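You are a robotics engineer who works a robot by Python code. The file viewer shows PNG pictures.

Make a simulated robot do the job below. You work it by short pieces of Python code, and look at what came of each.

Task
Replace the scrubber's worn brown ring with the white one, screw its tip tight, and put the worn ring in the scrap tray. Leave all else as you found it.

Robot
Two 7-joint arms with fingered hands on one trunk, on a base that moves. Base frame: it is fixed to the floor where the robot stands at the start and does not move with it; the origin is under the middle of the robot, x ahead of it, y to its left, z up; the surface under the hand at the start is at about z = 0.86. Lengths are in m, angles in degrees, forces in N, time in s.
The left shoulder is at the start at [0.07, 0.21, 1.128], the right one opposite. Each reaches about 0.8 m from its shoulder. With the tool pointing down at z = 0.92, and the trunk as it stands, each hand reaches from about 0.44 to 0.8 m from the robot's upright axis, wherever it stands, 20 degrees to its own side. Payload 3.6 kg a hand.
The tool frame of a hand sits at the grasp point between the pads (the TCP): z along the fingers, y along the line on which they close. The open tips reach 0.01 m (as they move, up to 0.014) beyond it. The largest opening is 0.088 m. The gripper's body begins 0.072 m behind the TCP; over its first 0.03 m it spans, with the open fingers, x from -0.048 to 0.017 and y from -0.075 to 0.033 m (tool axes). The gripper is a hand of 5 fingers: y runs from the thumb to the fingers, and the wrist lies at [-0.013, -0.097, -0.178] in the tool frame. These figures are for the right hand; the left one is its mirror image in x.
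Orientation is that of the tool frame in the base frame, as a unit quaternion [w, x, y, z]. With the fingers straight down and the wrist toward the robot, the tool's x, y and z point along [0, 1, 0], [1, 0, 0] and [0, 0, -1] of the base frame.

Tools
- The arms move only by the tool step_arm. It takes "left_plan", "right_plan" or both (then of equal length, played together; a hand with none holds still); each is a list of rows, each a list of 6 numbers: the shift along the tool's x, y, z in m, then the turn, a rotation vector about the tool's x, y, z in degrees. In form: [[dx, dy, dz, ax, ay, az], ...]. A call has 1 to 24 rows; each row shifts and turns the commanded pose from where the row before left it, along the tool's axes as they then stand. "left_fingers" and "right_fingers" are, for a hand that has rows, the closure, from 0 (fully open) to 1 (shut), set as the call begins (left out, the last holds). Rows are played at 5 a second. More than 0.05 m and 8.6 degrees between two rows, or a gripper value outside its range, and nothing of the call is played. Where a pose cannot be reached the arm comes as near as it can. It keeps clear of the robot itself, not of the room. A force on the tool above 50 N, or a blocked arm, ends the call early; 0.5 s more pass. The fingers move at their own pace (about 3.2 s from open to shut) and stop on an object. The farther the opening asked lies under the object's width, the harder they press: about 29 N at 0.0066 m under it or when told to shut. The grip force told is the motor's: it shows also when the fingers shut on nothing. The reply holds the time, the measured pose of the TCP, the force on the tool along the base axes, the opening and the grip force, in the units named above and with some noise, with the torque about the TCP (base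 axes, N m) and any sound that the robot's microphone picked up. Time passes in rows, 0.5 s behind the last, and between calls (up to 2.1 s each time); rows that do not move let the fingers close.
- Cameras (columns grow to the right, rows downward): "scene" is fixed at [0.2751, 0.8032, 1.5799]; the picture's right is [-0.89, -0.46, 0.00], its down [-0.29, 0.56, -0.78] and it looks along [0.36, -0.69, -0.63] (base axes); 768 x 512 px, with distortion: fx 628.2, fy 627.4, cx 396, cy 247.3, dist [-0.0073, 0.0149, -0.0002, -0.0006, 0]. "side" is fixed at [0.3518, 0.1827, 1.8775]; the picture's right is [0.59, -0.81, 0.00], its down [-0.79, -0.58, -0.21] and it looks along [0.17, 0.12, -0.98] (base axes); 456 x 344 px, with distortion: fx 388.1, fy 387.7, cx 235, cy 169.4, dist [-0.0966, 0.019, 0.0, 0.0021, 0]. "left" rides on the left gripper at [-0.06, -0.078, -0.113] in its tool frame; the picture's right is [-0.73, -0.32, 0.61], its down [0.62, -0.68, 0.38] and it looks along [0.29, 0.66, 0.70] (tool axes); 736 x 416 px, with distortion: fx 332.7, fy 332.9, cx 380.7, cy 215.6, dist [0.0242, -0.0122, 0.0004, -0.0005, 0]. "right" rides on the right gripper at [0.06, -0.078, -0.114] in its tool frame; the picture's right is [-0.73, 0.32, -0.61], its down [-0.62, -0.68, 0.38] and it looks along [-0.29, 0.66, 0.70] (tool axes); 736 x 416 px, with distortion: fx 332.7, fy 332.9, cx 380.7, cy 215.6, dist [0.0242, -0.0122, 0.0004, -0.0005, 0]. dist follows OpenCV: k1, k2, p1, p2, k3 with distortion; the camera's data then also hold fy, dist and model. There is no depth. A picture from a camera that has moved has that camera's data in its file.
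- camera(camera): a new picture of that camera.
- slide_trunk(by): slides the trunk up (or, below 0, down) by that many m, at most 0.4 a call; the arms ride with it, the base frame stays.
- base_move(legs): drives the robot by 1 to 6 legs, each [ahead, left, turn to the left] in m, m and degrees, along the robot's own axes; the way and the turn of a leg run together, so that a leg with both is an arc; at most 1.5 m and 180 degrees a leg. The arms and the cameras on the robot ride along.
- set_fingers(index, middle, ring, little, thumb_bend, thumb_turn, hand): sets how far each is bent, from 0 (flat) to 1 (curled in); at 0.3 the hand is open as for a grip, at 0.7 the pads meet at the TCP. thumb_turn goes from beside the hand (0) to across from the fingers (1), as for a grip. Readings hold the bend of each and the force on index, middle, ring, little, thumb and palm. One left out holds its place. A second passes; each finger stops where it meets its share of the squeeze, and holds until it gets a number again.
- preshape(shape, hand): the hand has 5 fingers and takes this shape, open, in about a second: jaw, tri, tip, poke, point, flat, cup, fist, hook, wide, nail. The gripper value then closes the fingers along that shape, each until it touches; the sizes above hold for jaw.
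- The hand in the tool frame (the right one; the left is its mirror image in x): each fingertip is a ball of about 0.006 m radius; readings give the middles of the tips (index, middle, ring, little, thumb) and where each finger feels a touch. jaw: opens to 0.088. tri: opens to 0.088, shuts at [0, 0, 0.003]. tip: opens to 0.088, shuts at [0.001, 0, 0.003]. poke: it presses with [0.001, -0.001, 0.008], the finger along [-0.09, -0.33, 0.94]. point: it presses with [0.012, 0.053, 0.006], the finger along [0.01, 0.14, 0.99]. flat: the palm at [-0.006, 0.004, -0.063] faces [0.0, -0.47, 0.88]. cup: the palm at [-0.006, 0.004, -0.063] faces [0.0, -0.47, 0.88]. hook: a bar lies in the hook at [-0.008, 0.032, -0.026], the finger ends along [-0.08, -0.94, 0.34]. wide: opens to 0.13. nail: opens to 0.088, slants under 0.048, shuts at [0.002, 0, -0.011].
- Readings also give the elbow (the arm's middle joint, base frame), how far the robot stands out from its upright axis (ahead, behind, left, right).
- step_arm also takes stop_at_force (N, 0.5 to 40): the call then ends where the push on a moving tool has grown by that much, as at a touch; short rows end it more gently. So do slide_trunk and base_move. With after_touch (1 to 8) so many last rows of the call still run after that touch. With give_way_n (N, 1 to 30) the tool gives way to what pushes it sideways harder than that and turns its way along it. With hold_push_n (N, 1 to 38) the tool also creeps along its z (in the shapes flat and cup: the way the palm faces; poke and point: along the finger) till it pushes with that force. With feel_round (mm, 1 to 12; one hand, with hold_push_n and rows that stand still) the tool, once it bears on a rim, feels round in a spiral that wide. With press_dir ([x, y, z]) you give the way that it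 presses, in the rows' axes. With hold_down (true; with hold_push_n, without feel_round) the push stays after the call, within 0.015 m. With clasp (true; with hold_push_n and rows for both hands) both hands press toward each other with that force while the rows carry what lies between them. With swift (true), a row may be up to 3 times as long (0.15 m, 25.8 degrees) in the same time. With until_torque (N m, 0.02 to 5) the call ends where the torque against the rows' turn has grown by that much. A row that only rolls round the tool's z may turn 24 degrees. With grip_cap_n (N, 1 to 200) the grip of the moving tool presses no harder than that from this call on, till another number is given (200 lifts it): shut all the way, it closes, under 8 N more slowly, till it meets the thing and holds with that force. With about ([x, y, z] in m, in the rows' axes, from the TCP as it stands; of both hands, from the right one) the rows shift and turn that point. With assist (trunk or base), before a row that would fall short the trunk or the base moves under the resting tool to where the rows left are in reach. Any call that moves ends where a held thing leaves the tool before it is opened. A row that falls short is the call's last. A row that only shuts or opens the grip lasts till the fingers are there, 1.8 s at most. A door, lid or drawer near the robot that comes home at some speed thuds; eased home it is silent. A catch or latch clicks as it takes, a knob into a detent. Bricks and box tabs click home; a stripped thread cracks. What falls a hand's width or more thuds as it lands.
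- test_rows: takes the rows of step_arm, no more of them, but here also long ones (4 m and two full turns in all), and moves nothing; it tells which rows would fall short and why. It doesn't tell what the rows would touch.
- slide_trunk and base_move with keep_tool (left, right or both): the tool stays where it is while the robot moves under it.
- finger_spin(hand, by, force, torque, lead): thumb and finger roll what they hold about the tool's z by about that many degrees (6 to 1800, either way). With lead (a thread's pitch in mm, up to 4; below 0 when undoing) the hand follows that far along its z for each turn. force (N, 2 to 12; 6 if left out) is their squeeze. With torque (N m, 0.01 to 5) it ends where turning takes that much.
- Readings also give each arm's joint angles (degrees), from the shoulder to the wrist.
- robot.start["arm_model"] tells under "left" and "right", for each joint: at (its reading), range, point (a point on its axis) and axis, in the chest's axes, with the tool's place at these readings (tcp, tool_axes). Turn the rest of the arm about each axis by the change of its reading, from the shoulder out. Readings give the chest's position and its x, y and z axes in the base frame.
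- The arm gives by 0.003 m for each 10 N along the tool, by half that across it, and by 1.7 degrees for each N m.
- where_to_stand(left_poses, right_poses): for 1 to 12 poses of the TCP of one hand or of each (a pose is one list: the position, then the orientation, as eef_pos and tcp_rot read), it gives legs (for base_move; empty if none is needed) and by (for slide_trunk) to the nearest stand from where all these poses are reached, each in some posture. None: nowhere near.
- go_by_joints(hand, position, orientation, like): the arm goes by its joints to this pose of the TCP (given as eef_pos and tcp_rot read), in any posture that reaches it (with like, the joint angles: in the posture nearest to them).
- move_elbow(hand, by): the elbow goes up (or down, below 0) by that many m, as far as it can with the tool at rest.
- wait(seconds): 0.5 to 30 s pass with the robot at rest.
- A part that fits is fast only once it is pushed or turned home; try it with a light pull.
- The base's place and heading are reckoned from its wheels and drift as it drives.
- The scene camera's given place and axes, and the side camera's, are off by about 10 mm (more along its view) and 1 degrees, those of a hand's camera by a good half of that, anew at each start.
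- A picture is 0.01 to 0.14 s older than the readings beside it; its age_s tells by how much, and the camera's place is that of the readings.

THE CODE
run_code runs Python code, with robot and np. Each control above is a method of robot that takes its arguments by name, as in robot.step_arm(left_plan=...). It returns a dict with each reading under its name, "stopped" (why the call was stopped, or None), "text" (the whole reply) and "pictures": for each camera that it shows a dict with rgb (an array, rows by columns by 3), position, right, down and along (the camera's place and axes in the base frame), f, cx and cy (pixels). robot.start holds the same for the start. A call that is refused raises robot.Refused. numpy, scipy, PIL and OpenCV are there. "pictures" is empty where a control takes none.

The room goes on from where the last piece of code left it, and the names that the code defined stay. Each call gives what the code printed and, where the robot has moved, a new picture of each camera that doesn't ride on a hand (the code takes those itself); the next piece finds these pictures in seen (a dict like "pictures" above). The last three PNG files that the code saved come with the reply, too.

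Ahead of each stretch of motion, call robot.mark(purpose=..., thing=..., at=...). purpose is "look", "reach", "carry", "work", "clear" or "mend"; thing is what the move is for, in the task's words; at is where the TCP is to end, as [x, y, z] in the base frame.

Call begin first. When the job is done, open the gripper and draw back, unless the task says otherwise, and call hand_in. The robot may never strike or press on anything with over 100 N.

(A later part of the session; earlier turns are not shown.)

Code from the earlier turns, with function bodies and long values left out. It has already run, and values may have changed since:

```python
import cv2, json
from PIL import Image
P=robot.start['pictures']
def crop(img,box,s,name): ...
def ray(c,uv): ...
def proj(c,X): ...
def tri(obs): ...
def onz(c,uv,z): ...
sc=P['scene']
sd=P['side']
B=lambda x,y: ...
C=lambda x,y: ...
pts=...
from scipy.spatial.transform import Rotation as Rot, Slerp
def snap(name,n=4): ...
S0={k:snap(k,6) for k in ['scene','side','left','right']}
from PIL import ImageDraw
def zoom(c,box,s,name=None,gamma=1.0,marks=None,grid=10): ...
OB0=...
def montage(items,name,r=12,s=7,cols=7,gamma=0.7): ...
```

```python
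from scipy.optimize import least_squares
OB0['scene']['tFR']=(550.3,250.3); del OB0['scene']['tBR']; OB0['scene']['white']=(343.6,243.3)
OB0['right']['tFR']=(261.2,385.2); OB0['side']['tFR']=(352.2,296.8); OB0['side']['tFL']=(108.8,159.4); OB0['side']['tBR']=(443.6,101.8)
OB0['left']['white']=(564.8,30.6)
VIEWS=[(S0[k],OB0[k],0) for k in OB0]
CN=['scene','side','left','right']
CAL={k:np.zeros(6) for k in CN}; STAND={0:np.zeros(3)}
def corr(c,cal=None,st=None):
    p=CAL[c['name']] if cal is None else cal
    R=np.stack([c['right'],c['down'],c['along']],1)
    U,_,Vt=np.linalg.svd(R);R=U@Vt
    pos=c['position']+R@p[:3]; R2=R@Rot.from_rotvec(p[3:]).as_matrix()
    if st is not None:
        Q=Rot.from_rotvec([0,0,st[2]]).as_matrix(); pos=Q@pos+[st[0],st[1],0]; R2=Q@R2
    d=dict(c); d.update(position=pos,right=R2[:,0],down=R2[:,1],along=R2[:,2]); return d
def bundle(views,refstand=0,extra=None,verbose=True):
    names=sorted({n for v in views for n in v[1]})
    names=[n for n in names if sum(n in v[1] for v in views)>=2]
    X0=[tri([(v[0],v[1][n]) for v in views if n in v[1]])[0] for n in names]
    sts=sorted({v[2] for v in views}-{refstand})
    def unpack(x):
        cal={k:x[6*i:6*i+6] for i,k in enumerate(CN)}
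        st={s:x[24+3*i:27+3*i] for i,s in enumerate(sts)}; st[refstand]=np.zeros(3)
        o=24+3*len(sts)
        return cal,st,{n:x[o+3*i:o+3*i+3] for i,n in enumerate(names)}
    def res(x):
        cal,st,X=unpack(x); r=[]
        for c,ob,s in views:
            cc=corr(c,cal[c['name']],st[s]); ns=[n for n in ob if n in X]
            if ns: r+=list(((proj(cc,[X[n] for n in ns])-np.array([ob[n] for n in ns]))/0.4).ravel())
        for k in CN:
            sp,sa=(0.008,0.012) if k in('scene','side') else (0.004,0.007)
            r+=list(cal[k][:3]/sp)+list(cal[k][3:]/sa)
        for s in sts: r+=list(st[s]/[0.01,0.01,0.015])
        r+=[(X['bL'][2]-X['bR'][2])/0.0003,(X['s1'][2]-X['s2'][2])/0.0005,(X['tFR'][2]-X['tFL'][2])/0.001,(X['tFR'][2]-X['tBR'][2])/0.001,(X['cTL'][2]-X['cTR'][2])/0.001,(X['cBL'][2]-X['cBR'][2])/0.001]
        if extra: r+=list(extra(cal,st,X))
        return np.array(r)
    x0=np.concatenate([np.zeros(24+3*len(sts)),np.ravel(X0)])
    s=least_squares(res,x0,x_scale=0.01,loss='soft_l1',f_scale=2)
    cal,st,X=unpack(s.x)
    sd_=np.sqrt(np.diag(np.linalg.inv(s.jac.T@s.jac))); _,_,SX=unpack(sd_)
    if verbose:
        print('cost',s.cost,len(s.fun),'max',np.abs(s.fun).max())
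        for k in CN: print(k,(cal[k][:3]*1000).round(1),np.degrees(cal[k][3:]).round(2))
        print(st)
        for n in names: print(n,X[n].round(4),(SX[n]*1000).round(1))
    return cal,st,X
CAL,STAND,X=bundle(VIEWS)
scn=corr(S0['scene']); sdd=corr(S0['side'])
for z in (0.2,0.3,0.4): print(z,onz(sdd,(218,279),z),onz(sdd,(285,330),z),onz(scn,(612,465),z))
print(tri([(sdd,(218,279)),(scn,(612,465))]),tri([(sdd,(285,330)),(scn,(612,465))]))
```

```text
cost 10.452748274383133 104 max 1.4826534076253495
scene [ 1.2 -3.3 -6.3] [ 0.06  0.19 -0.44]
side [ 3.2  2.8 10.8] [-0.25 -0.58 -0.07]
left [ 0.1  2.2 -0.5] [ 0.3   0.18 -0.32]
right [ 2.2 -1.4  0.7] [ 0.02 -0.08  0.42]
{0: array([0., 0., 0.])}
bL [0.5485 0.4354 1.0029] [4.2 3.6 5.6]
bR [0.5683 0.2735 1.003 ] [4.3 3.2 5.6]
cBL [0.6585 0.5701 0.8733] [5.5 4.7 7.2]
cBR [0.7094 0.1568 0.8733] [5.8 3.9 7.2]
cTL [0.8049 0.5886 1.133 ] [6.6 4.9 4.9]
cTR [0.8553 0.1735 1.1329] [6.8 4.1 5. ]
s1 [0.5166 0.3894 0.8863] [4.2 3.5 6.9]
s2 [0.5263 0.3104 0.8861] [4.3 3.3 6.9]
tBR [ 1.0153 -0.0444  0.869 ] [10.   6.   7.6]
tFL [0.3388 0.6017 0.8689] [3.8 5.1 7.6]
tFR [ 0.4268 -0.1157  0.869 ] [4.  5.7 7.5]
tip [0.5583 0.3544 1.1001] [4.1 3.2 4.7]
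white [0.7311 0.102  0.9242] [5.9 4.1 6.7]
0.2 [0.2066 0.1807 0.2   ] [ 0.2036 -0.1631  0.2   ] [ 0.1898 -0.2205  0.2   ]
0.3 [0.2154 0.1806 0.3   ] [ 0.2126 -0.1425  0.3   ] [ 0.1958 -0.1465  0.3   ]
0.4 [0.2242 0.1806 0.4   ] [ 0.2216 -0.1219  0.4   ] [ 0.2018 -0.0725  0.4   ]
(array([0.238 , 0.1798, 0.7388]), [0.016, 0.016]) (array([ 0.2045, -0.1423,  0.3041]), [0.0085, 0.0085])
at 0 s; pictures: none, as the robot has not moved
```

```python
def circ(cen,r,n=40):
    t=np.linspace(0,2*np.pi,n,endpoint=False); return np.array(cen)+r*np.stack([np.cos(t),np.sin(t),0*t],1)
sx,sy,tz=X['tip']
mk=np.vstack([circ([sx,sy,tz],0.009,16),circ([sx,sy,tz-0.042],0.016,24),circ([sx,sy,tz-0.042-0.055],0.025),circ([sx,sy,tz-0.042-0.11],0.025),circ([sx,sy,tz-0.042-0.165],0.025),circ(X['white'],0.025),circ(X['white']-[0,0,0.055],0.025),circ(X['white'],0.005,10)])
a=zoom(S0['scene'],(310,225,400,430),6,None,0.6,proj(scn,mk))
b=zoom(S0['left'],(425,10,600,215),6,None,0.6,proj(corr(S0['left']),mk))
def hcat(ims,name):
    M=Image.new('RGB',(sum(i.width+4 for i in ims),max(i.height for i in ims)));x=0
    for i in ims: M.paste(i,(x,0));x+=i.width+4
    M.save(name)
hcat([a,b],'a.png')
AM=robot.start['arm_model']
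def fk(h,q):
    m=AM[h];R=np.eye(3);t=np.zeros(3);pts=[]
    for i in range(7):
        ax=np.array(m['axis'][i]);ax=ax/np.linalg.norm(ax);p=np.array(m['point'][i])
        pts.append(R@p+t)
        Q=cv2.Rodrigues(ax*np.radians(q[i]-m['at'][i]))[0]
        t=R@(p-Q@p)+t;R=R@Q
    return R@np.array(m['tcp'])+t,R@np.array(m['tool_axes']).T,pts
R0=np.array([[0,1,0],[1,0,0],[0,0,-1.]])
def ori(yaw,tilt=0,pitch=0):
    # yaw: heading of tool y; tilt about tool y (positive: fingers point to the left of the heading)
    return Rot.from_euler('z',yaw,degrees=True).as_matrix()@R0@Rot.from_euler('x',pitch,degrees=True).as_matrix()@Rot.from_euler('y',tilt,degrees=True).as_matrix()
def ik(h,p,R,stand,q0=None):
    bx,by,bh,cz=stand;Q=Rot.from_euler('z',bh,degrees=True).as_matrix()
    p=Q.T@(np.array(p)-[bx,by,cz]);R=Q.T@R
    rg=np.array(AM[h]['range']);mid=rg.mean(1);hw=(rg[:,1]-rg[:,0])/2
    def f(q):
        a,b,_=fk(h,q);return np.r_[(a-p)*1000,Rot.from_matrix(b@R.T).as_rotvec()*200,1.0*((q-mid)/hw)**3]
    s=least_squares(f,np.clip(AM[h]['at'] if q0 is None else q0,rg[:,0]+1,rg[:,1]-1),bounds=(rg[:,0],rg[:,1]),max_nfev=150)
    return s.x.round(0),round(float(np.linalg.norm(s.fun[:6])),1),(Q@fk(h,s.x)[2][3]+[bx,by,cz]).round(2)
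print(ori(0,30).round(2))
for stand in [(0.0,0.2,0,1.128),(0.03,0.22,0,1.2),(0.02,0.25,0,1.25)]:
    print(stand)
    for yaw in (-60,-30,0,30): print(' L',yaw,*ik('left',[sx,sy,1.08],ori(yaw),stand))
    for yaw in (7,30):
        for nm,p in [('sp lo',[sx,sy,0.99]),('sp hi',[sx,sy,1.14]),('white',[0.731,0.102,0.91]),('park',[0.5,0.16,0.91]),('tray',[0.585,0.015,0.915])]:
            print(' R',yaw,nm,*ik('right',p,ori(yaw,30),stand))
```

```text
[[ 0.    1.    0.  ]
 [ 0.87  0.    0.5 ]
 [ 0.5   0.   -0.87]]
(0.0, 0.2, 0, 1.128)
 L -60 [-53. 137.  58.  88. 134. -53. -29.] 0.0 [0.27 0.6  1.26]
 L -30 [-47. 137.  54.  99. 108. -47.  20.] 0.0 [0.26 0.6  1.28]
 L 0 [-44. 143.  53. 104.  90. -58.  64.] 0.0 [0.26 0.58 1.3 ]
 L 30 [-52. 147.  63. 101.  83. -81.  94.] 3.8 [0.29 0.55 1.29]
 R 7 sp lo [ 94.   9. -94.  85.  62. -52.  91.] 0.0 [ 0.38 -0.03  1.15]
 R 7 sp hi [114.   7. -94.  77.  88. -55.  80.] 0.0 [ 0.35 -0.02  1.25]
 R 7 white [ 76.  18. -67.  39.  88. -49.  14.] 0.0 [ 0.36 -0.08  1.06]
 R 7 park [ 75.  47. -85. 118.  50. -50.  84.] 0.0 [ 0.29 -0.22  1.07]
 R 7 tray [ 69.  56. -73.  96.  82. -44.  40.] 0.0 [ 0.25 -0.25  1.07]
 R 30 sp lo [ 88.   9. -85.  75.  85. -48.  46.] 0.0 [ 0.38 -0.03  1.12]
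 R 30 sp hi [107.   6. -86.  65. 105. -56.  41.] 0.0 [ 0.36 -0.01  1.22]
 R 30 white [ 82.   7. -82.  11. 125. -60. -28.] 22.7 [ 0.37 -0.02  1.09]
 R 30 park [ 72.  46. -79. 106.  81. -45.  38.] 0.0 [ 0.29 -0.21  1.06]
 R 30 tray [ 72.  50. -73.  79. 110. -55.  -3.] 0.0 [ 0.28 -0.23  1.07]
(0.03, 0.22, 0, 1.2)
 L -60 [-55. 136.  52. 101. 126. -40. -23.] 0.0 [0.3  0.63 1.32]
 L -30 [-49. 137.  49. 111.  92. -38.  37.] 0.0 [0.29 0.62 1.34]
 L 0 [-50. 143.  51. 115.  76. -56.  81.] 0.0 [0.31 0.6  1.35]
 L 30 [-59. 147.  63. 111.  75. -81. 107.] 3.5 [0.34 0.57 1.33]
 R 7 sp lo [ 83.  14. -93.  95.  47. -53.  98.] 0.0 [ 0.4  -0.04  1.16]
 R 7 sp hi [108.  14. -96.  94.  74. -53.  94.] 0.0 [ 0.39 -0.04  1.29]
 R 7 white [ 65.  24. -64.  50.  83. -44.  16.] 0.0 [ 0.37 -0.09  1.09]
 R 7 park [ 54.  50. -76. 120.  38. -49.  81.] 0.0 [ 0.28 -0.21  1.08]
 R 7 tray [ 52.  59. -64.  98.  76. -39.  35.] 0.0 [ 0.25 -0.24  1.1 ]
 R 30 sp lo [ 78.  15. -85.  85.  72. -45.  52.] 0.0 [ 0.4  -0.04  1.14]
 R 30 sp hi [100.  15. -87.  84.  93. -50.  52.] 0.0 [ 0.4  -0.04  1.25]
 R 30 white [ 76.   9. -82.  11. 128. -59. -35.] 11.1 [ 0.4  -0.01  1.13]
 R 30 park [ 56.  49. -74. 109.  73. -42.  35.] 0.0 [ 0.29 -0.21  1.08]
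 R 30 tray [ 57.  53. -65.  82. 106. -51.  -8.] 0.0 [ 0.28 -0.22  1.1 ]
(0.02, 0.25, 0, 1.25)
 L -60 [-62. 141.  52.  99. 122. -33. -19.] 0.0 [0.32 0.63 1.35]
 L -30 [-58. 143.  50. 109.  80. -35.  48.] 0.0 [0.32 0.63 1.37]
 L 0 [-61. 147.  56. 112.  67. -58.  88.] 0.0 [0.33 0.61 1.37]
 L 30 [-66. 147.  64. 112.  68. -77. 111.] 24.6 [0.34 0.6  1.35]
 R 7 sp lo [ 72.  18. -88.  94.  41. -52.  91.] 0.0 [ 0.37 -0.03  1.16]
 R 7 sp hi [100.  19. -95.  97.  66. -52.  93.] 0.0 [ 0.38 -0.03  1.3 ]
 R 7 white [ 62.  16. -51.  30.  85. -44.  -6.] 0.0 [ 0.36 -0.03  1.12]
 R 7 park [ 41.  50. -67. 113.  39. -42.  69.] 0.0 [ 0.24 -0.18  1.09]
 R 7 tray [ 42.  55. -56.  88.  82. -38.  20.] 0.0 [ 0.23 -0.2   1.12]
 R 30 sp lo [ 70.  18. -82.  83.  70. -43.  44.] 0.0 [ 0.37 -0.03  1.15]
 R 30 sp hi [ 92.  20. -86.  87.  88. -48.  49.] 0.0 [ 0.39 -0.04  1.26]
 R 30 white [ 69.  11. -62.  11. 110. -55. -40.] 29.8 [0.38 0.01 1.16]
 R 30 park [ 46.  49. -68. 101.  77. -40.  20.] 0.0 [ 0.26 -0.17  1.1 ]
 R 30 tray [ 51.  49. -60.  70. 108. -53. -21.] 0.0 [ 0.27 -0.18  1.12]
at 0 s; pictures: a.png
```

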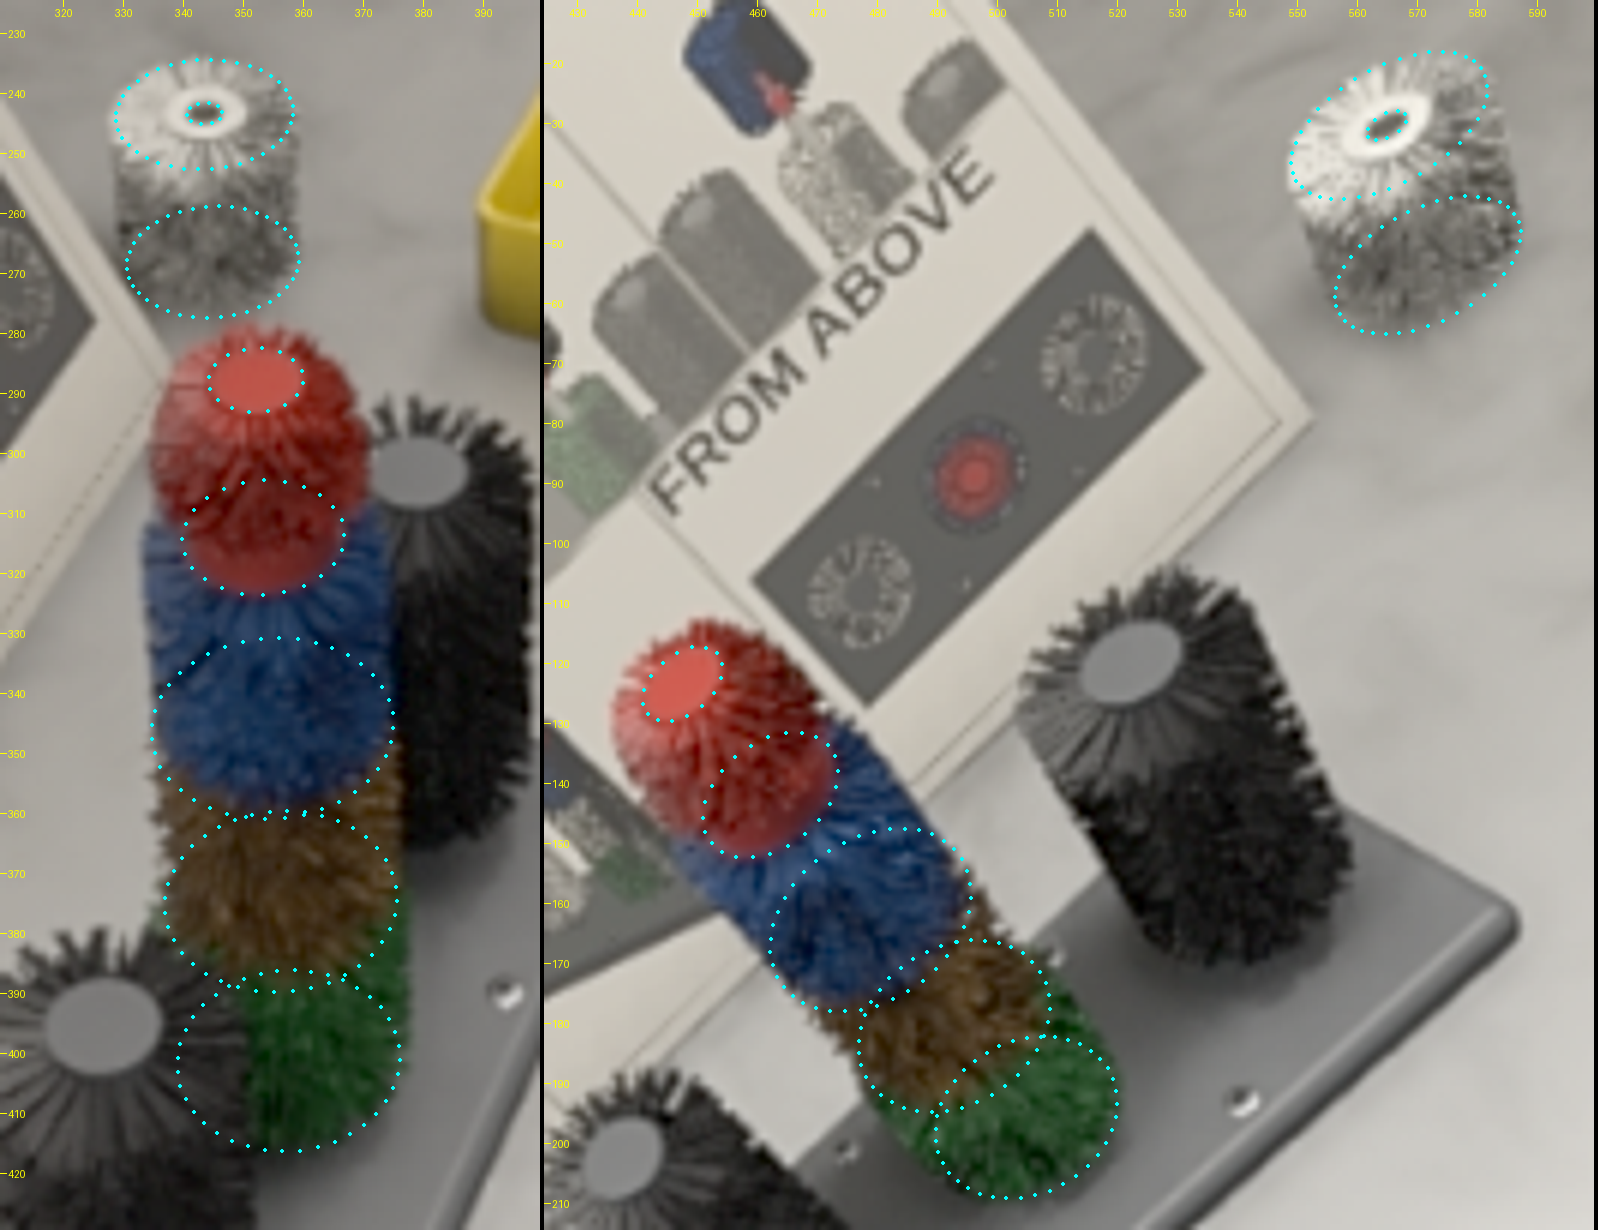

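```python
qn=[90,40,-85,90,100,-50,30]
for stand in [(0.02,0.17,0,1.128),(0.02,0.17,0,1.2),(0.03,0.15,0,1.23)]:
    print(stand)
    for yaw in (-70,-45,-25,0,20): print(' L',yaw,*ik('left',[sx,sy,1.08],ori(yaw),stand,qn))
    print(' L wait',*ik('left',[0.50,0.56,1.17],ori(-25),stand,qn))
    for yaw in (15,):
        for nm,p in [('sp lo',[sx,sy,0.99]),('sp hi',[sx,sy,1.14]),('white',[0.731,0.102,0.91]),('park',[0.5,0.16,0.91]),('tray',[0.585,0.015,0.915])]:
            print(' R',yaw,nm,*ik('right',p,ori(yaw,30),stand,qn))
def q_of(R):
    q=Rot.from_matrix(R).as_quat();return [float(q[3]),float(q[0]),float(q[1]),float(q[2])]
def R_of(q): return Rot.from_quat([q[1],q[2],q[3],q[0]]).as_matrix()
r=robot.where_to_stand(left_poses=[[sx,sy,1.08]+q_of(ori(-25))],right_poses=[[sx,sy,0.99]+q_of(ori(15,30)),[sx,sy,1.14]+q_of(ori(15,30)),[0.731,0.102,0.91]+q_of(ori(15,30))])
print(r['text'])
r=robot.test_rows(left_plan=[[-0.07,0.245,0.13,0,0,25]]);print(r)
```

```text
(0.02, 0.17, 0, 1.128)
 L -70 [112.  51. -99.  88. 124. -68. -36.] 0.0 [0.29 0.6  1.21]
 L -45 [113.  55. -98.  99. 105. -62.  -1.] 0.0 [0.27 0.61 1.2 ]
 L -25 [ 118.   54. -103.  105.   92.  -62.   29.] 0.0 [0.27 0.61 1.22]
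 L 0 [ 129.   48. -115.  109.   83.  -67.   62.] 0.0 [0.27 0.59 1.26]
 L 20 [ 137.   39. -127.  108.   85.  -71.   85.] 0.0 [0.27 0.55 1.3 ]
 L wait [ 139.   74. -109.   92.  108.  -81.   -6.] 0.0 [0.17 0.67 1.21]
 R 15 sp lo [ 92.   6. -92.  83.  66. -50.  82.] 0.0 [ 0.4  -0.04  1.14]
 R 15 sp hi [113.   4. -91.  74.  91. -54.  72.] 0.0 [ 0.37 -0.03  1.25]
 R 15 white [ 76.  17. -69.  42.  93. -50.   9.] 0.0 [ 0.38 -0.1   1.06]
 R 15 park [ 75.  44. -86. 118.  53. -49.  78.] 0.0 [ 0.32 -0.23  1.07]
 R 15 tray [ 69.  55. -74.  97.  86. -45.  33.] 0.0 [ 0.28 -0.28  1.06]
(0.02, 0.17, 0, 1.2)
 L -70 [100.  53. -94.  92. 117. -63. -36.] 0.0 [0.29 0.61 1.23]
 L -45 [100.  57. -93. 103.  96. -57.   1.] 0.0 [0.28 0.62 1.23]
 L -25 [106.  57. -99. 110.  81. -59.  33.] 0.0 [0.28 0.62 1.25]
 L 0 [ 117.   51. -113.  113.   71.  -65.   68.] 0.0 [0.29 0.6  1.29]
 L 20 [ 127.   40. -126.  112.   74.  -69.   93.] 0.0 [0.3  0.56 1.34]
 L wait [117.  81. -94. 100. 102. -75.  -5.] 0.0 [0.16 0.68 1.23]
 R 15 sp lo [ 80.   6. -89.  82.  54. -49.  82.] 0.0 [ 0.39 -0.04  1.15]
 R 15 sp hi [104.   5. -92.  80.  79. -51.  79.] 0.0 [ 0.39 -0.04  1.27]
 R 15 white [ 69.  11. -60.  30.  89. -48.  -3.] 0.0 [ 0.38 -0.07  1.1 ]
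 R 15 park [ 58.  42. -79. 113.  44. -47.  73.] 0.0 [ 0.3  -0.22  1.07]
 R 15 tray [ 56.  51. -68.  93.  81. -41.  28.] 0.0 [ 0.27 -0.26  1.09]
(0.03, 0.15, 0, 1.23)
 L -70 [ 95.  58. -92.  95. 115. -61. -38.] 0.0 [0.29 0.6  1.25]
 L -45 [ 94.  61. -90. 106.  93. -56.  -1.] 0.0 [0.27 0.61 1.24]
 L -25 [ 99.  61. -96. 112.  77. -57.  31.] 0.0 [0.27 0.61 1.25]
 L 0 [ 111.   56. -111.  117.   65.  -65.   68.] 0.0 [0.28 0.6  1.29]
 L 20 [ 123.   46. -125.  116.   67.  -70.   94.] 0.0 [0.3  0.56 1.34]
 L wait [103.  86. -83. 101. 101. -73.  -8.] 0.0 [0.15 0.66 1.25]
 R 15 sp lo [ 75.   2. -88.  79.  49. -49.  83.] 0.0 [ 0.4  -0.04  1.15]
 R 15 sp hi [100.   2. -92.  81.  73. -51.  83.] 0.0 [ 0.4  -0.05  1.28]
 R 15 white [ 65.   9. -59.  31.  87. -44.  -2.] 0.0 [ 0.38 -0.08  1.12]
 R 15 park [ 53.  38. -78. 111.  38. -47.  74.] 0.0 [ 0.31 -0.23  1.08]
 R 15 tray [ 52.  49. -67.  93.  74. -39.  31.] 0.0 [ 0.28 -0.27  1.1 ]
legs: [[0.15, 0.075, 0.0]]
by: 0.0
{'stopped': None, 'text': 'every row is in reach\nleft fingertips at the last pose, as now bent (base frame): [[0.599, 0.331, 1.15], [0.606, 0.343, 1.149], [0.612, 0.356, 1.152], [0.615, 0.368, 1.168], [0.511, 0.377, 1.151]]', 'every row is in reach': '', 'left fingertips at the last pose, as now bent (base frame)': [[0.599, 0.331, 1.15], [0.606, 0.343, 1.149], [0.612, 0.356, 1.152], [0.615, 0.368, 1.168], [0.511, 0.377, 1.151]], 'pictures': {}}
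at 0 s; pictures: scene, side
```

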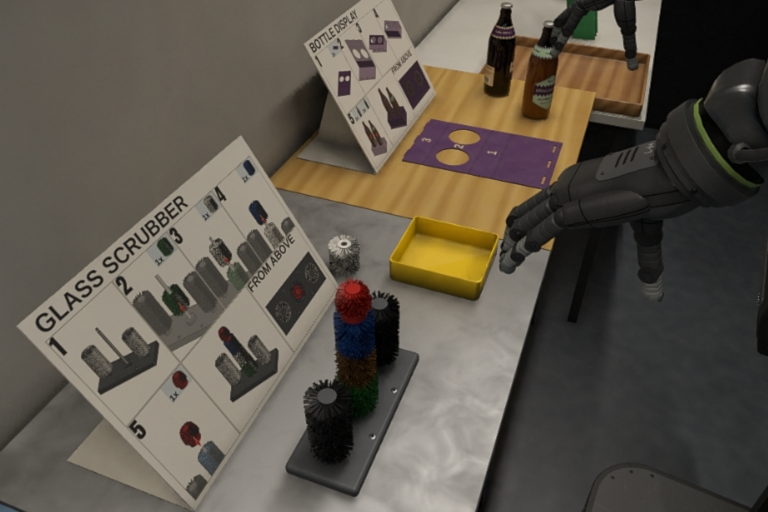

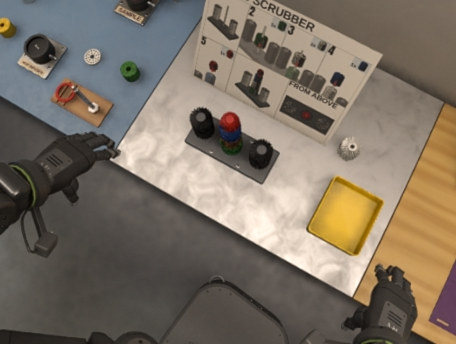

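```python
robot.mark(purpose='reach',thing="scrubber's tip",at=[float(sx),float(sy),1.14])
last=robot.base_move(legs=[[0.03,0.19,0]])
print(last['text'])
S1={k:snap(k,4) for k in ['scene','side','left','right']}
it=[]
for k in ['left','right']:
    for n in X:
        uv=proj(corr(S1[k]),X[n])[0]
        if 3<uv[0]<733 and 3<uv[1]<413: it.append((S1[k],uv,k+' '+n)); print(k,n,uv.round(1))
montage(it,'a.png')
Image.fromarray(np.vstack([S1['left']['rgb'],S1['right']['rgb']])).save('b.png')
```

```text
clock: 2.5
left_eef_pos: [0.3428, 0.6151, 1.2812]
left_tcp_rot: [0.0, 0.708, 0.707, 0.0]
left_wrist_force: [-0.6, 0.2, 0.5]
left_ft_torque: [0.01, -0.01, -0.01]
left_gripper_width: 0.0875
left_grasp_force: 0.0
left_shape: jaw
left_bend: [0.3, 0.3, 0.3, 0.3, 0.3, 0.97]
left_finger forces: [0.0, 0.0, 0.0, 0.0, 0.0, 0.1]
left_fingertips: [[-0.005, 0.049, 0.0016], [0.0093, 0.0501, 0.0029], [0.023, 0.0494, 0.0001], [0.0361, 0.0481, -0.0153], [-0.0002, -0.0502, 0.0009]]
left_joint angles: [38.3, 132.4, -5.0, 100.1, 131.7, -80.9, 4.2]
left_elbow: [-0.0029, 0.6271, 1.3066]
right_eef_pos: [0.4403, 0.1715, 1.2675]
right_tcp_rot: [-0.001, 0.707, 0.707, -0.003]
right_wrist_force: [-0.2, 0.4, 0.3]
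right_ft_torque: [0.01, 0.0, -0.02]
right_gripper_width: 0.0878
right_grasp_force: 0.0
right_shape: jaw
right_bend: [0.3, 0.3, 0.3, 0.3, 0.3, 0.97]
right_finger forces: [0.1, 0.0, 0.1, 0.1, 0.0, 0.0]
right_fingertips: [[0.0052, 0.0488, 0.0023], [-0.0088, 0.0499, 0.0031], [-0.0231, 0.0495, -0.0001], [-0.0361, 0.0481, -0.0162], [-0.0002, -0.0502, 0.0012]]
right_joint angles: [157.3, 20.3, -108.2, 96.8, 117.6, -80.9, 69.6]
right_elbow: [0.2207, -0.1047, 1.4003]
trunk travel left (down, up): [-0.663, 0.277]
robot x, y, heading: [0.0288, 0.1863, -0.2]
stands out: [0.475, 0.267, 0.515, 0.356]
chest position: [0.0298, 0.1891, 1.1281]
chest axes: [[1.0, -0.0012, -0.0011], [0.0012, 1.0, -0.0009], [0.0011, 0.0009, 1.0]]
left bL [562.1 125.7]
left bR [673.7  20.8]
left cBL [473.7 186.2]
left cTL [355.5  66.2]
left s1 [625.  162.1]
left s2 [674.1 119.4]
left tFL [581.9 359.4]
left tFR [691.1  84.2]
left tip [605.4  10.1]
right bL [ 48.8 107.1]
right bR [210.6 199.4]
right cBL [34.1 55.6]
right cBR [301.1 219.2]
right cTR [411.3  82.5]
right s1 [ 70.8 207.5]
right s2 [140.4 241. ]
right tBR [418.5 185.7]
right tip [147.2  99.6]
right white [343.8 218.8]
at 3 s; pictures: scene, side, a.png, b.png
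```

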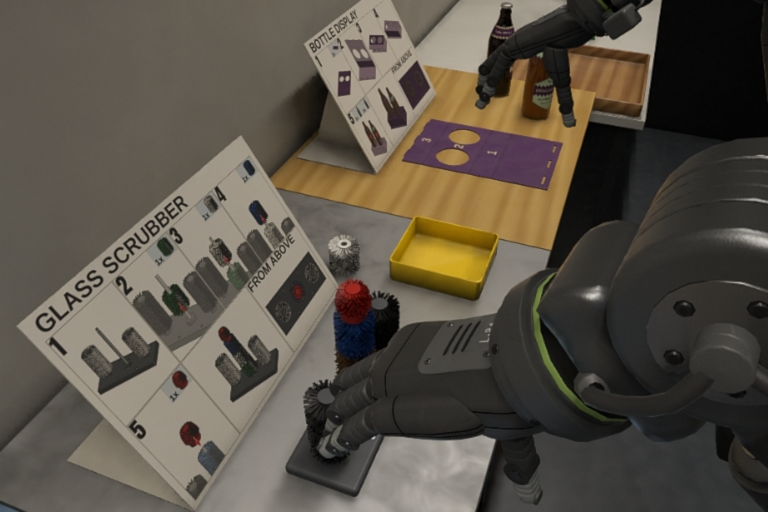

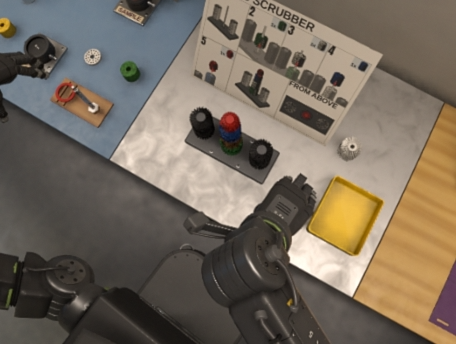

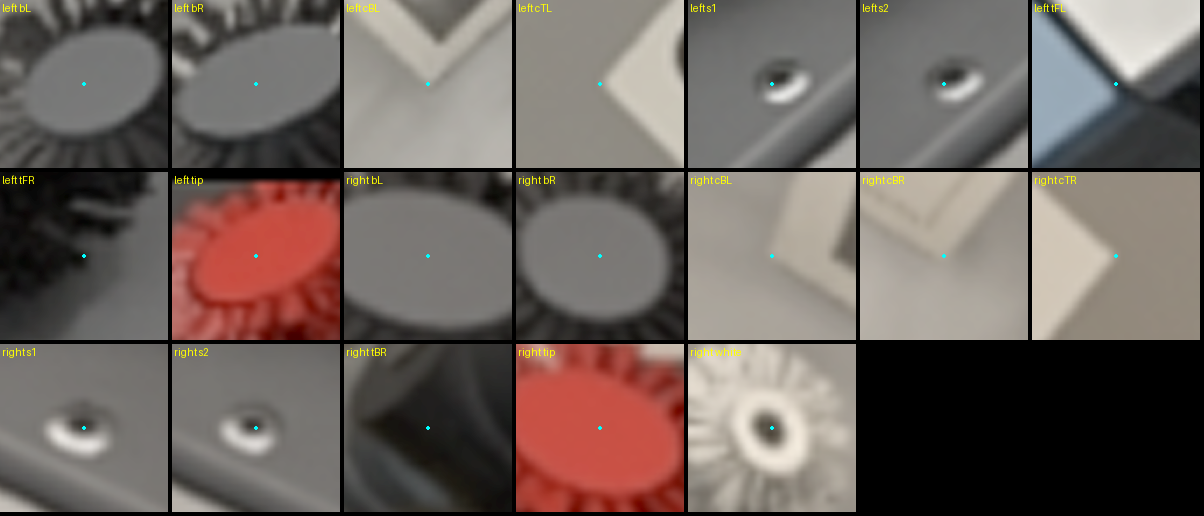

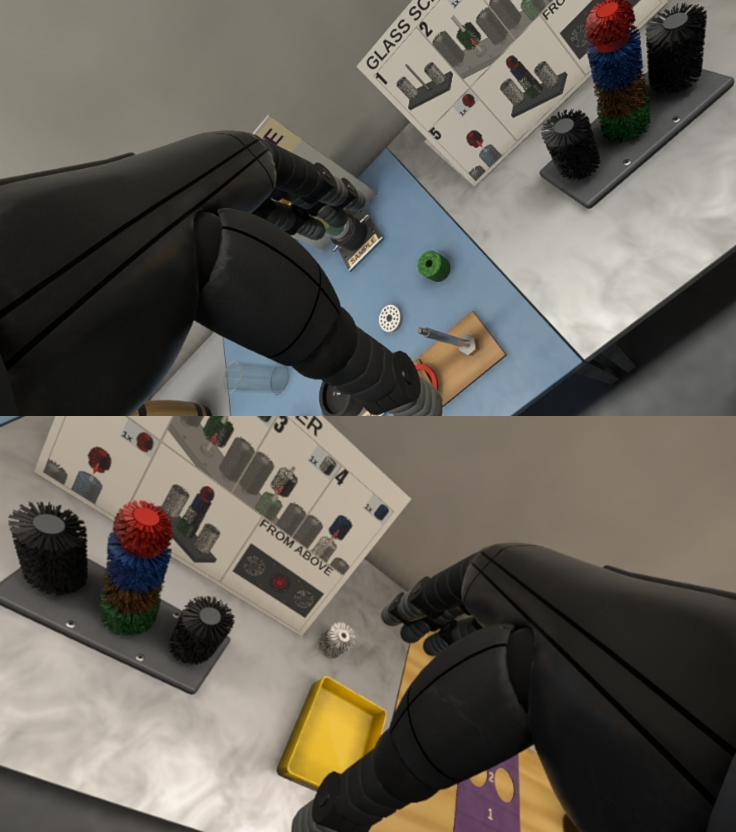

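```python
def disc(c,uv,r=26,tol=14,s=4):
    W=2*r*s
    A=np.array([[1/s,0,uv[0]-r+0.5/s],[0,1/s,uv[1]-r+0.5/s]])
    a=cv2.warpAffine(c['rgb'],A,(W,W),flags=cv2.INTER_CUBIC|cv2.WARP_INVERSE_MAP).astype(float)
    ref=np.median(a[W//2-6:W//2+6,W//2-6:W//2+6].reshape(-1,3),0)
    m=(np.abs(a-ref).max(2)<tol).astype(np.uint8)
    m=cv2.morphologyEx(m,cv2.MORPH_OPEN,cv2.getStructuringElement(cv2.MORPH_ELLIPSE,(21,21)))
    n,l=cv2.connectedComponents(m);m=(l==l[W//2,W//2]).astype(np.uint8)
    ct=max(cv2.findContours(m,cv2.RETR_EXTERNAL,cv2.CHAIN_APPROX_NONE)[0],key=len)
    (x,y),(a1,a2),an=cv2.fitEllipse(ct)
    return (round(x/s+A[0,2],2),round(y/s+A[1,2],2)),(round(a1/s,1),round(a2/s,1))
OB1={'left':{'bL':(563.5,125.3),'bR':(675.5,20.3),'tip':(607,9.4),'cBL':(473.8,186.2),'cTL':(355.8,66.2),'s1':(626.6,161.7),'s2':(675.5,119.0),'tFL':(583.9,359.3)},
'right':{'bL':(48.8,107.3),'bR':(209.9,199.6),'tip':(146,99.8),'cBL':(34.1,55.6),'cBR':(300.8,219.7),'cTR':(411.1,82.5),'s1':(70.3,207.6),'s2':(139.7,241.1),'white':(343.4,218.9)}}
for S,OB in ((S0,OB0),(S1,OB1)):
  for k in OB:
    for n in('bL','bR','tip'):
        if n in OB[k] and not (k=='scene' and n=='bR') and k!='side':
            d=disc(S[k],OB[k][n]);print(k,n,OB[k][n],d);OB[k][n]=d[0]
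VIEWS=[(S0[k],OB0[k],0) for k in OB0]+[(S1[k],OB1[k],1) for k in OB1]
CAL,STAND,X=bundle(VIEWS,1)
```

```text
scene bL (326.8, 395.4) ((np.float64(326.48), np.float64(395.57)), (14.6, 18.5))
scene tip (352.1, 287.9) ((np.float64(352.49), np.float64(288.29)), (9.1, 13.3))
left bL (437.6, 202.5) ((np.float64(437.44), np.float64(202.63)), (10.6, 14.0))
left bR (522.3, 119.8) ((np.float64(522.24), np.float64(120.0)), (10.9, 17.1))
left tip (447.7, 123.3) ((np.float64(447.49), np.float64(123.58)), (8.2, 13.1))
right bR (70.5, 67.5) ((np.float64(70.54), np.float64(67.64)), (15.4, 28.3))
left bL (563.5, 125.3) ((np.float64(563.33), np.float64(125.36)), (12.6, 19.7))
left bR (675.5, 20.3) ((np.float64(674.86), np.float64(20.23)), (12.5, 25.1))
left tip (607, 9.4) ((np.float64(606.9), np.float64(9.46)), (10.1, 19.9))
right bL (48.8, 107.3) ((np.float64(48.28), np.float64(107.41)), (17.6, 31.1))
right bR (209.9, 199.6) ((np.float64(209.71), np.float64(199.54)), (15.8, 20.3))
right tip (146, 99.8) ((np.float64(145.95), np.float64(100.11)), (14.7, 24.5))
cost 15.867591235969497 141 max 1.6594568646252839
scene [ 1.1 -4.  -5.6] [ 0.1   0.18 -0.38]
side [ 1.3  3.1 11.4] [-0.18 -0.48 -0.08]
left [0.1 2.5 0.5] [ 0.45  0.09 -0.3 ]
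right [ 3.4 -1.3  0. ] [ 0.16 -0.14  0.44]
{0: array([-0.0004101 , -0.00069034,  0.0011281 ]), 1: array([0., 0., 0.])}
bL [0.548  0.4354 1.0047] [3.8 3.  5.1]
bR [0.5677 0.2739 1.0046] [4.  3.5 5.1]
cBL [0.6578 0.5698 0.8763] [4.9 3.4 6.5]
cBR [0.7085 0.1576 0.8759] [5.4 4.5 6.5]
cTL [0.8037 0.5881 1.1346] [5.8 3.7 4.5]
cTR [0.854  0.1743 1.135 ] [6.3 4.6 4.4]
s1 [0.5161 0.3894 0.8889] [3.8 3.1 6.2]
s2 [0.5258 0.3107 0.8886] [3.9 3.3 6.2]
tBR [ 1.0148 -0.0428  0.8716] [9.1 6.7 6.7]
tFL [0.3393 0.6001 0.8718] [3.4 3.3 6.6]
tFR [ 0.4271 -0.1149  0.8715] [4.2 6.6 6.6]
tip [0.5572 0.3547 1.1016] [3.7 3.1 4.3]
white [0.7305 0.103  0.9264] [5.5 4.9 6.1]
at 3 s; pictures: none, as the robot has not moved
```

```python
stand=(0.03,0.189,0,1.128)
sx,sy,tz=X['tip']
qL,e,el=ik('left',[sx,sy,1.15],ori(-30),stand,qn);print(qL,e,el)
q0=np.array(last['left_joint angles'])
for t in np.linspace(0,1,9):
    p,R,pts=fk('left',q0+(qL-q0)*t);o=np.array([.03,.189,1.128])
    print((p+o).round(3),R[:,2].round(2),(pts[3]+o).round(2))
def pose(r,h): return np.array(r[h+'_eef_pos']),R_of(r[h+'_tcp_rot'])
def row(p0,Ra,p1,Rb): return list(map(float,np.r_[Ra.T@(np.array(p1)-p0),Rot.from_matrix(Ra.T@Rb).as_rotvec(degrees=True)]))
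p,R=pose(last,'left')
print(robot.test_rows(left_plan=[row(p,R,[sx,sy,1.15],ori(-30)),[0,0,0.07,0,0,0],[0,0,0,0,0,40],[0,0,0,0,0,-80]])['text'])
```

```text
[ 128.   50. -104.  100.  104.  -66.   21.] 0.0 [0.28 0.61 1.26]
[0.34  0.614 1.284] [ 0.  0. -1.] [-0.01  0.63  1.31]
[0.351 0.647 1.24 ] [ 0.06 -0.19 -0.98] [-0.    0.66  1.25]
[0.381 0.65  1.196] [ 0.07 -0.34 -0.94] [0.02 0.69 1.2 ]
[0.424 0.625 1.162] [ 0.05 -0.44 -0.9 ] [0.07 0.7  1.16]
[0.468 0.577 1.142] [ 0.   -0.48 -0.88] [0.12 0.71 1.14]
[0.505 0.515 1.136] [-0.05 -0.45 -0.89] [0.17 0.7  1.15]
[0.531 0.45  1.138] [-0.08 -0.36 -0.93] [0.22 0.68 1.17]
[0.546 0.394 1.143] [-0.06 -0.21 -0.98] [0.26 0.65 1.21]
[0.556 0.355 1.15 ] [ 0.   -0.01 -1.  ] [0.28 0.61 1.26]
every row is in reach
left fingertips at the last pose, as now bent (base frame): [[0.605, 0.356, 1.079], [0.603, 0.37, 1.078], [0.601, 0.384, 1.081], [0.597, 0.396, 1.097], [0.506, 0.344, 1.08]]
at 3 s; pictures: scene, side
```

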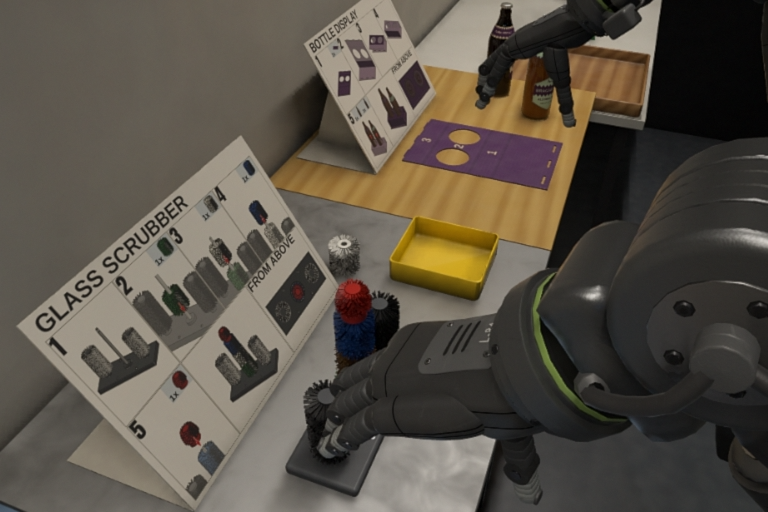

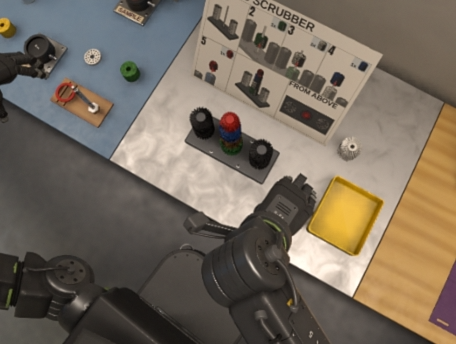

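```python
def show(r,h):
    p,R=pose(r,h)
    print('stopped:',r['stopped'],'t',r['clock'])
    print(h,p,'y',R[:,1].round(3),'z',R[:,2].round(3),'F',r[h+'_wrist_force'],'T',r[h+'_ft_torque'],'w',r[h+'_gripper_width'],'g',r[h+'_grasp_force'],r[h+'_finger forces'],'q',r[h+'_joint angles'],'chest',r['chest position'])
    std=set(robot.start.keys())
    for k,v in r.items():
        if k not in std: print('  ',k,':',v)
robot.mark(purpose='reach',thing="scrubber's tip",at=[float(sx),float(sy),1.08])
last=robot.go_by_joints(hand='left',position=[float(sx),float(sy),1.16],orientation=q_of(ori(-30)),like=[float(v) for v in qL]);show(last,'left')
last=robot.preshape(shape='tip',hand='left');show(last,'left');print(last['left_fingertips'],last['left_bend'])
S2={k:snap(k,4) for k in ['scene','side','left','right']}
def landm(S,ks,name='a.png'):
    it=[]
    for k in ks:
        for n in X:
            uv=proj(corr(S[k]),X[n])[0]
            if 3<uv[0]<733 and 3<uv[1]<413: it.append((S[k],uv,k+' '+n)); print(k,n,uv.round(1))
    montage(it,name)
landm(S2,['left'])
hcat([zoom(S2['left'],(0,0,736,416),2,None,0.7,grid=50)],'b.png')
hcat([zoom(S2['right'],(0,0,736,416),2,None,0.7,grid=50)],'c.png')
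```

```text
stopped: None t 6.0
left [0.5565 0.3548 1.1597] y [ 0.866 -0.5   -0.002] z [-0.003 -0.002 -1.   ] F [0.1, 0.4, -0.9] T [-0.02, -0.01, 0.01] w 0.0875 g 0.1 [0.1, 0.1, 0.1, 0.0, 0.1, 0.0] q [130.3, 49.2, -105.0, 98.9, 105.7, -67.0, 20.7] chest [0.0314, 0.1881, 1.1292]
stopped: None t 7.0
left [0.5564 0.3549 1.1597] y [ 0.866 -0.5   -0.002] z [-0.003 -0.002 -1.   ] F [-0.5, -0.8, -0.7] T [-0.02, -0.03, 0.01] w 0.0861 g 0.1 [0.0, 0.1, 0.0, 0.1, 0.0, 0.1] q [130.3, 49.2, -105.0, 98.9, 105.7, -67.0, 20.7] chest [0.0314, 0.1881, 1.1292]
[[0.0005, 0.0478, 0.0031], [0.0081, -0.0028, -0.0379], [0.0212, -0.0054, -0.0441], [0.0302, -0.0077, -0.0458], [-0.0002, -0.0502, 0.0009]] [0.31, 0.92, 0.93, 0.92, 0.33, 0.97]
left bR [534.5 233.4]
left cBR [498.5 161.4]
left cTL [110.1 397.8]
left cTR [302.2  40.1]
left s1 [571.  410.9]
left s2 [595.6 326.1]
left tBR [411.9  57. ]
left tip [441.3 304.4]
left white [488.9 105.1]
at 7 s; pictures: scene, side, a.png, b.png, c.png
```

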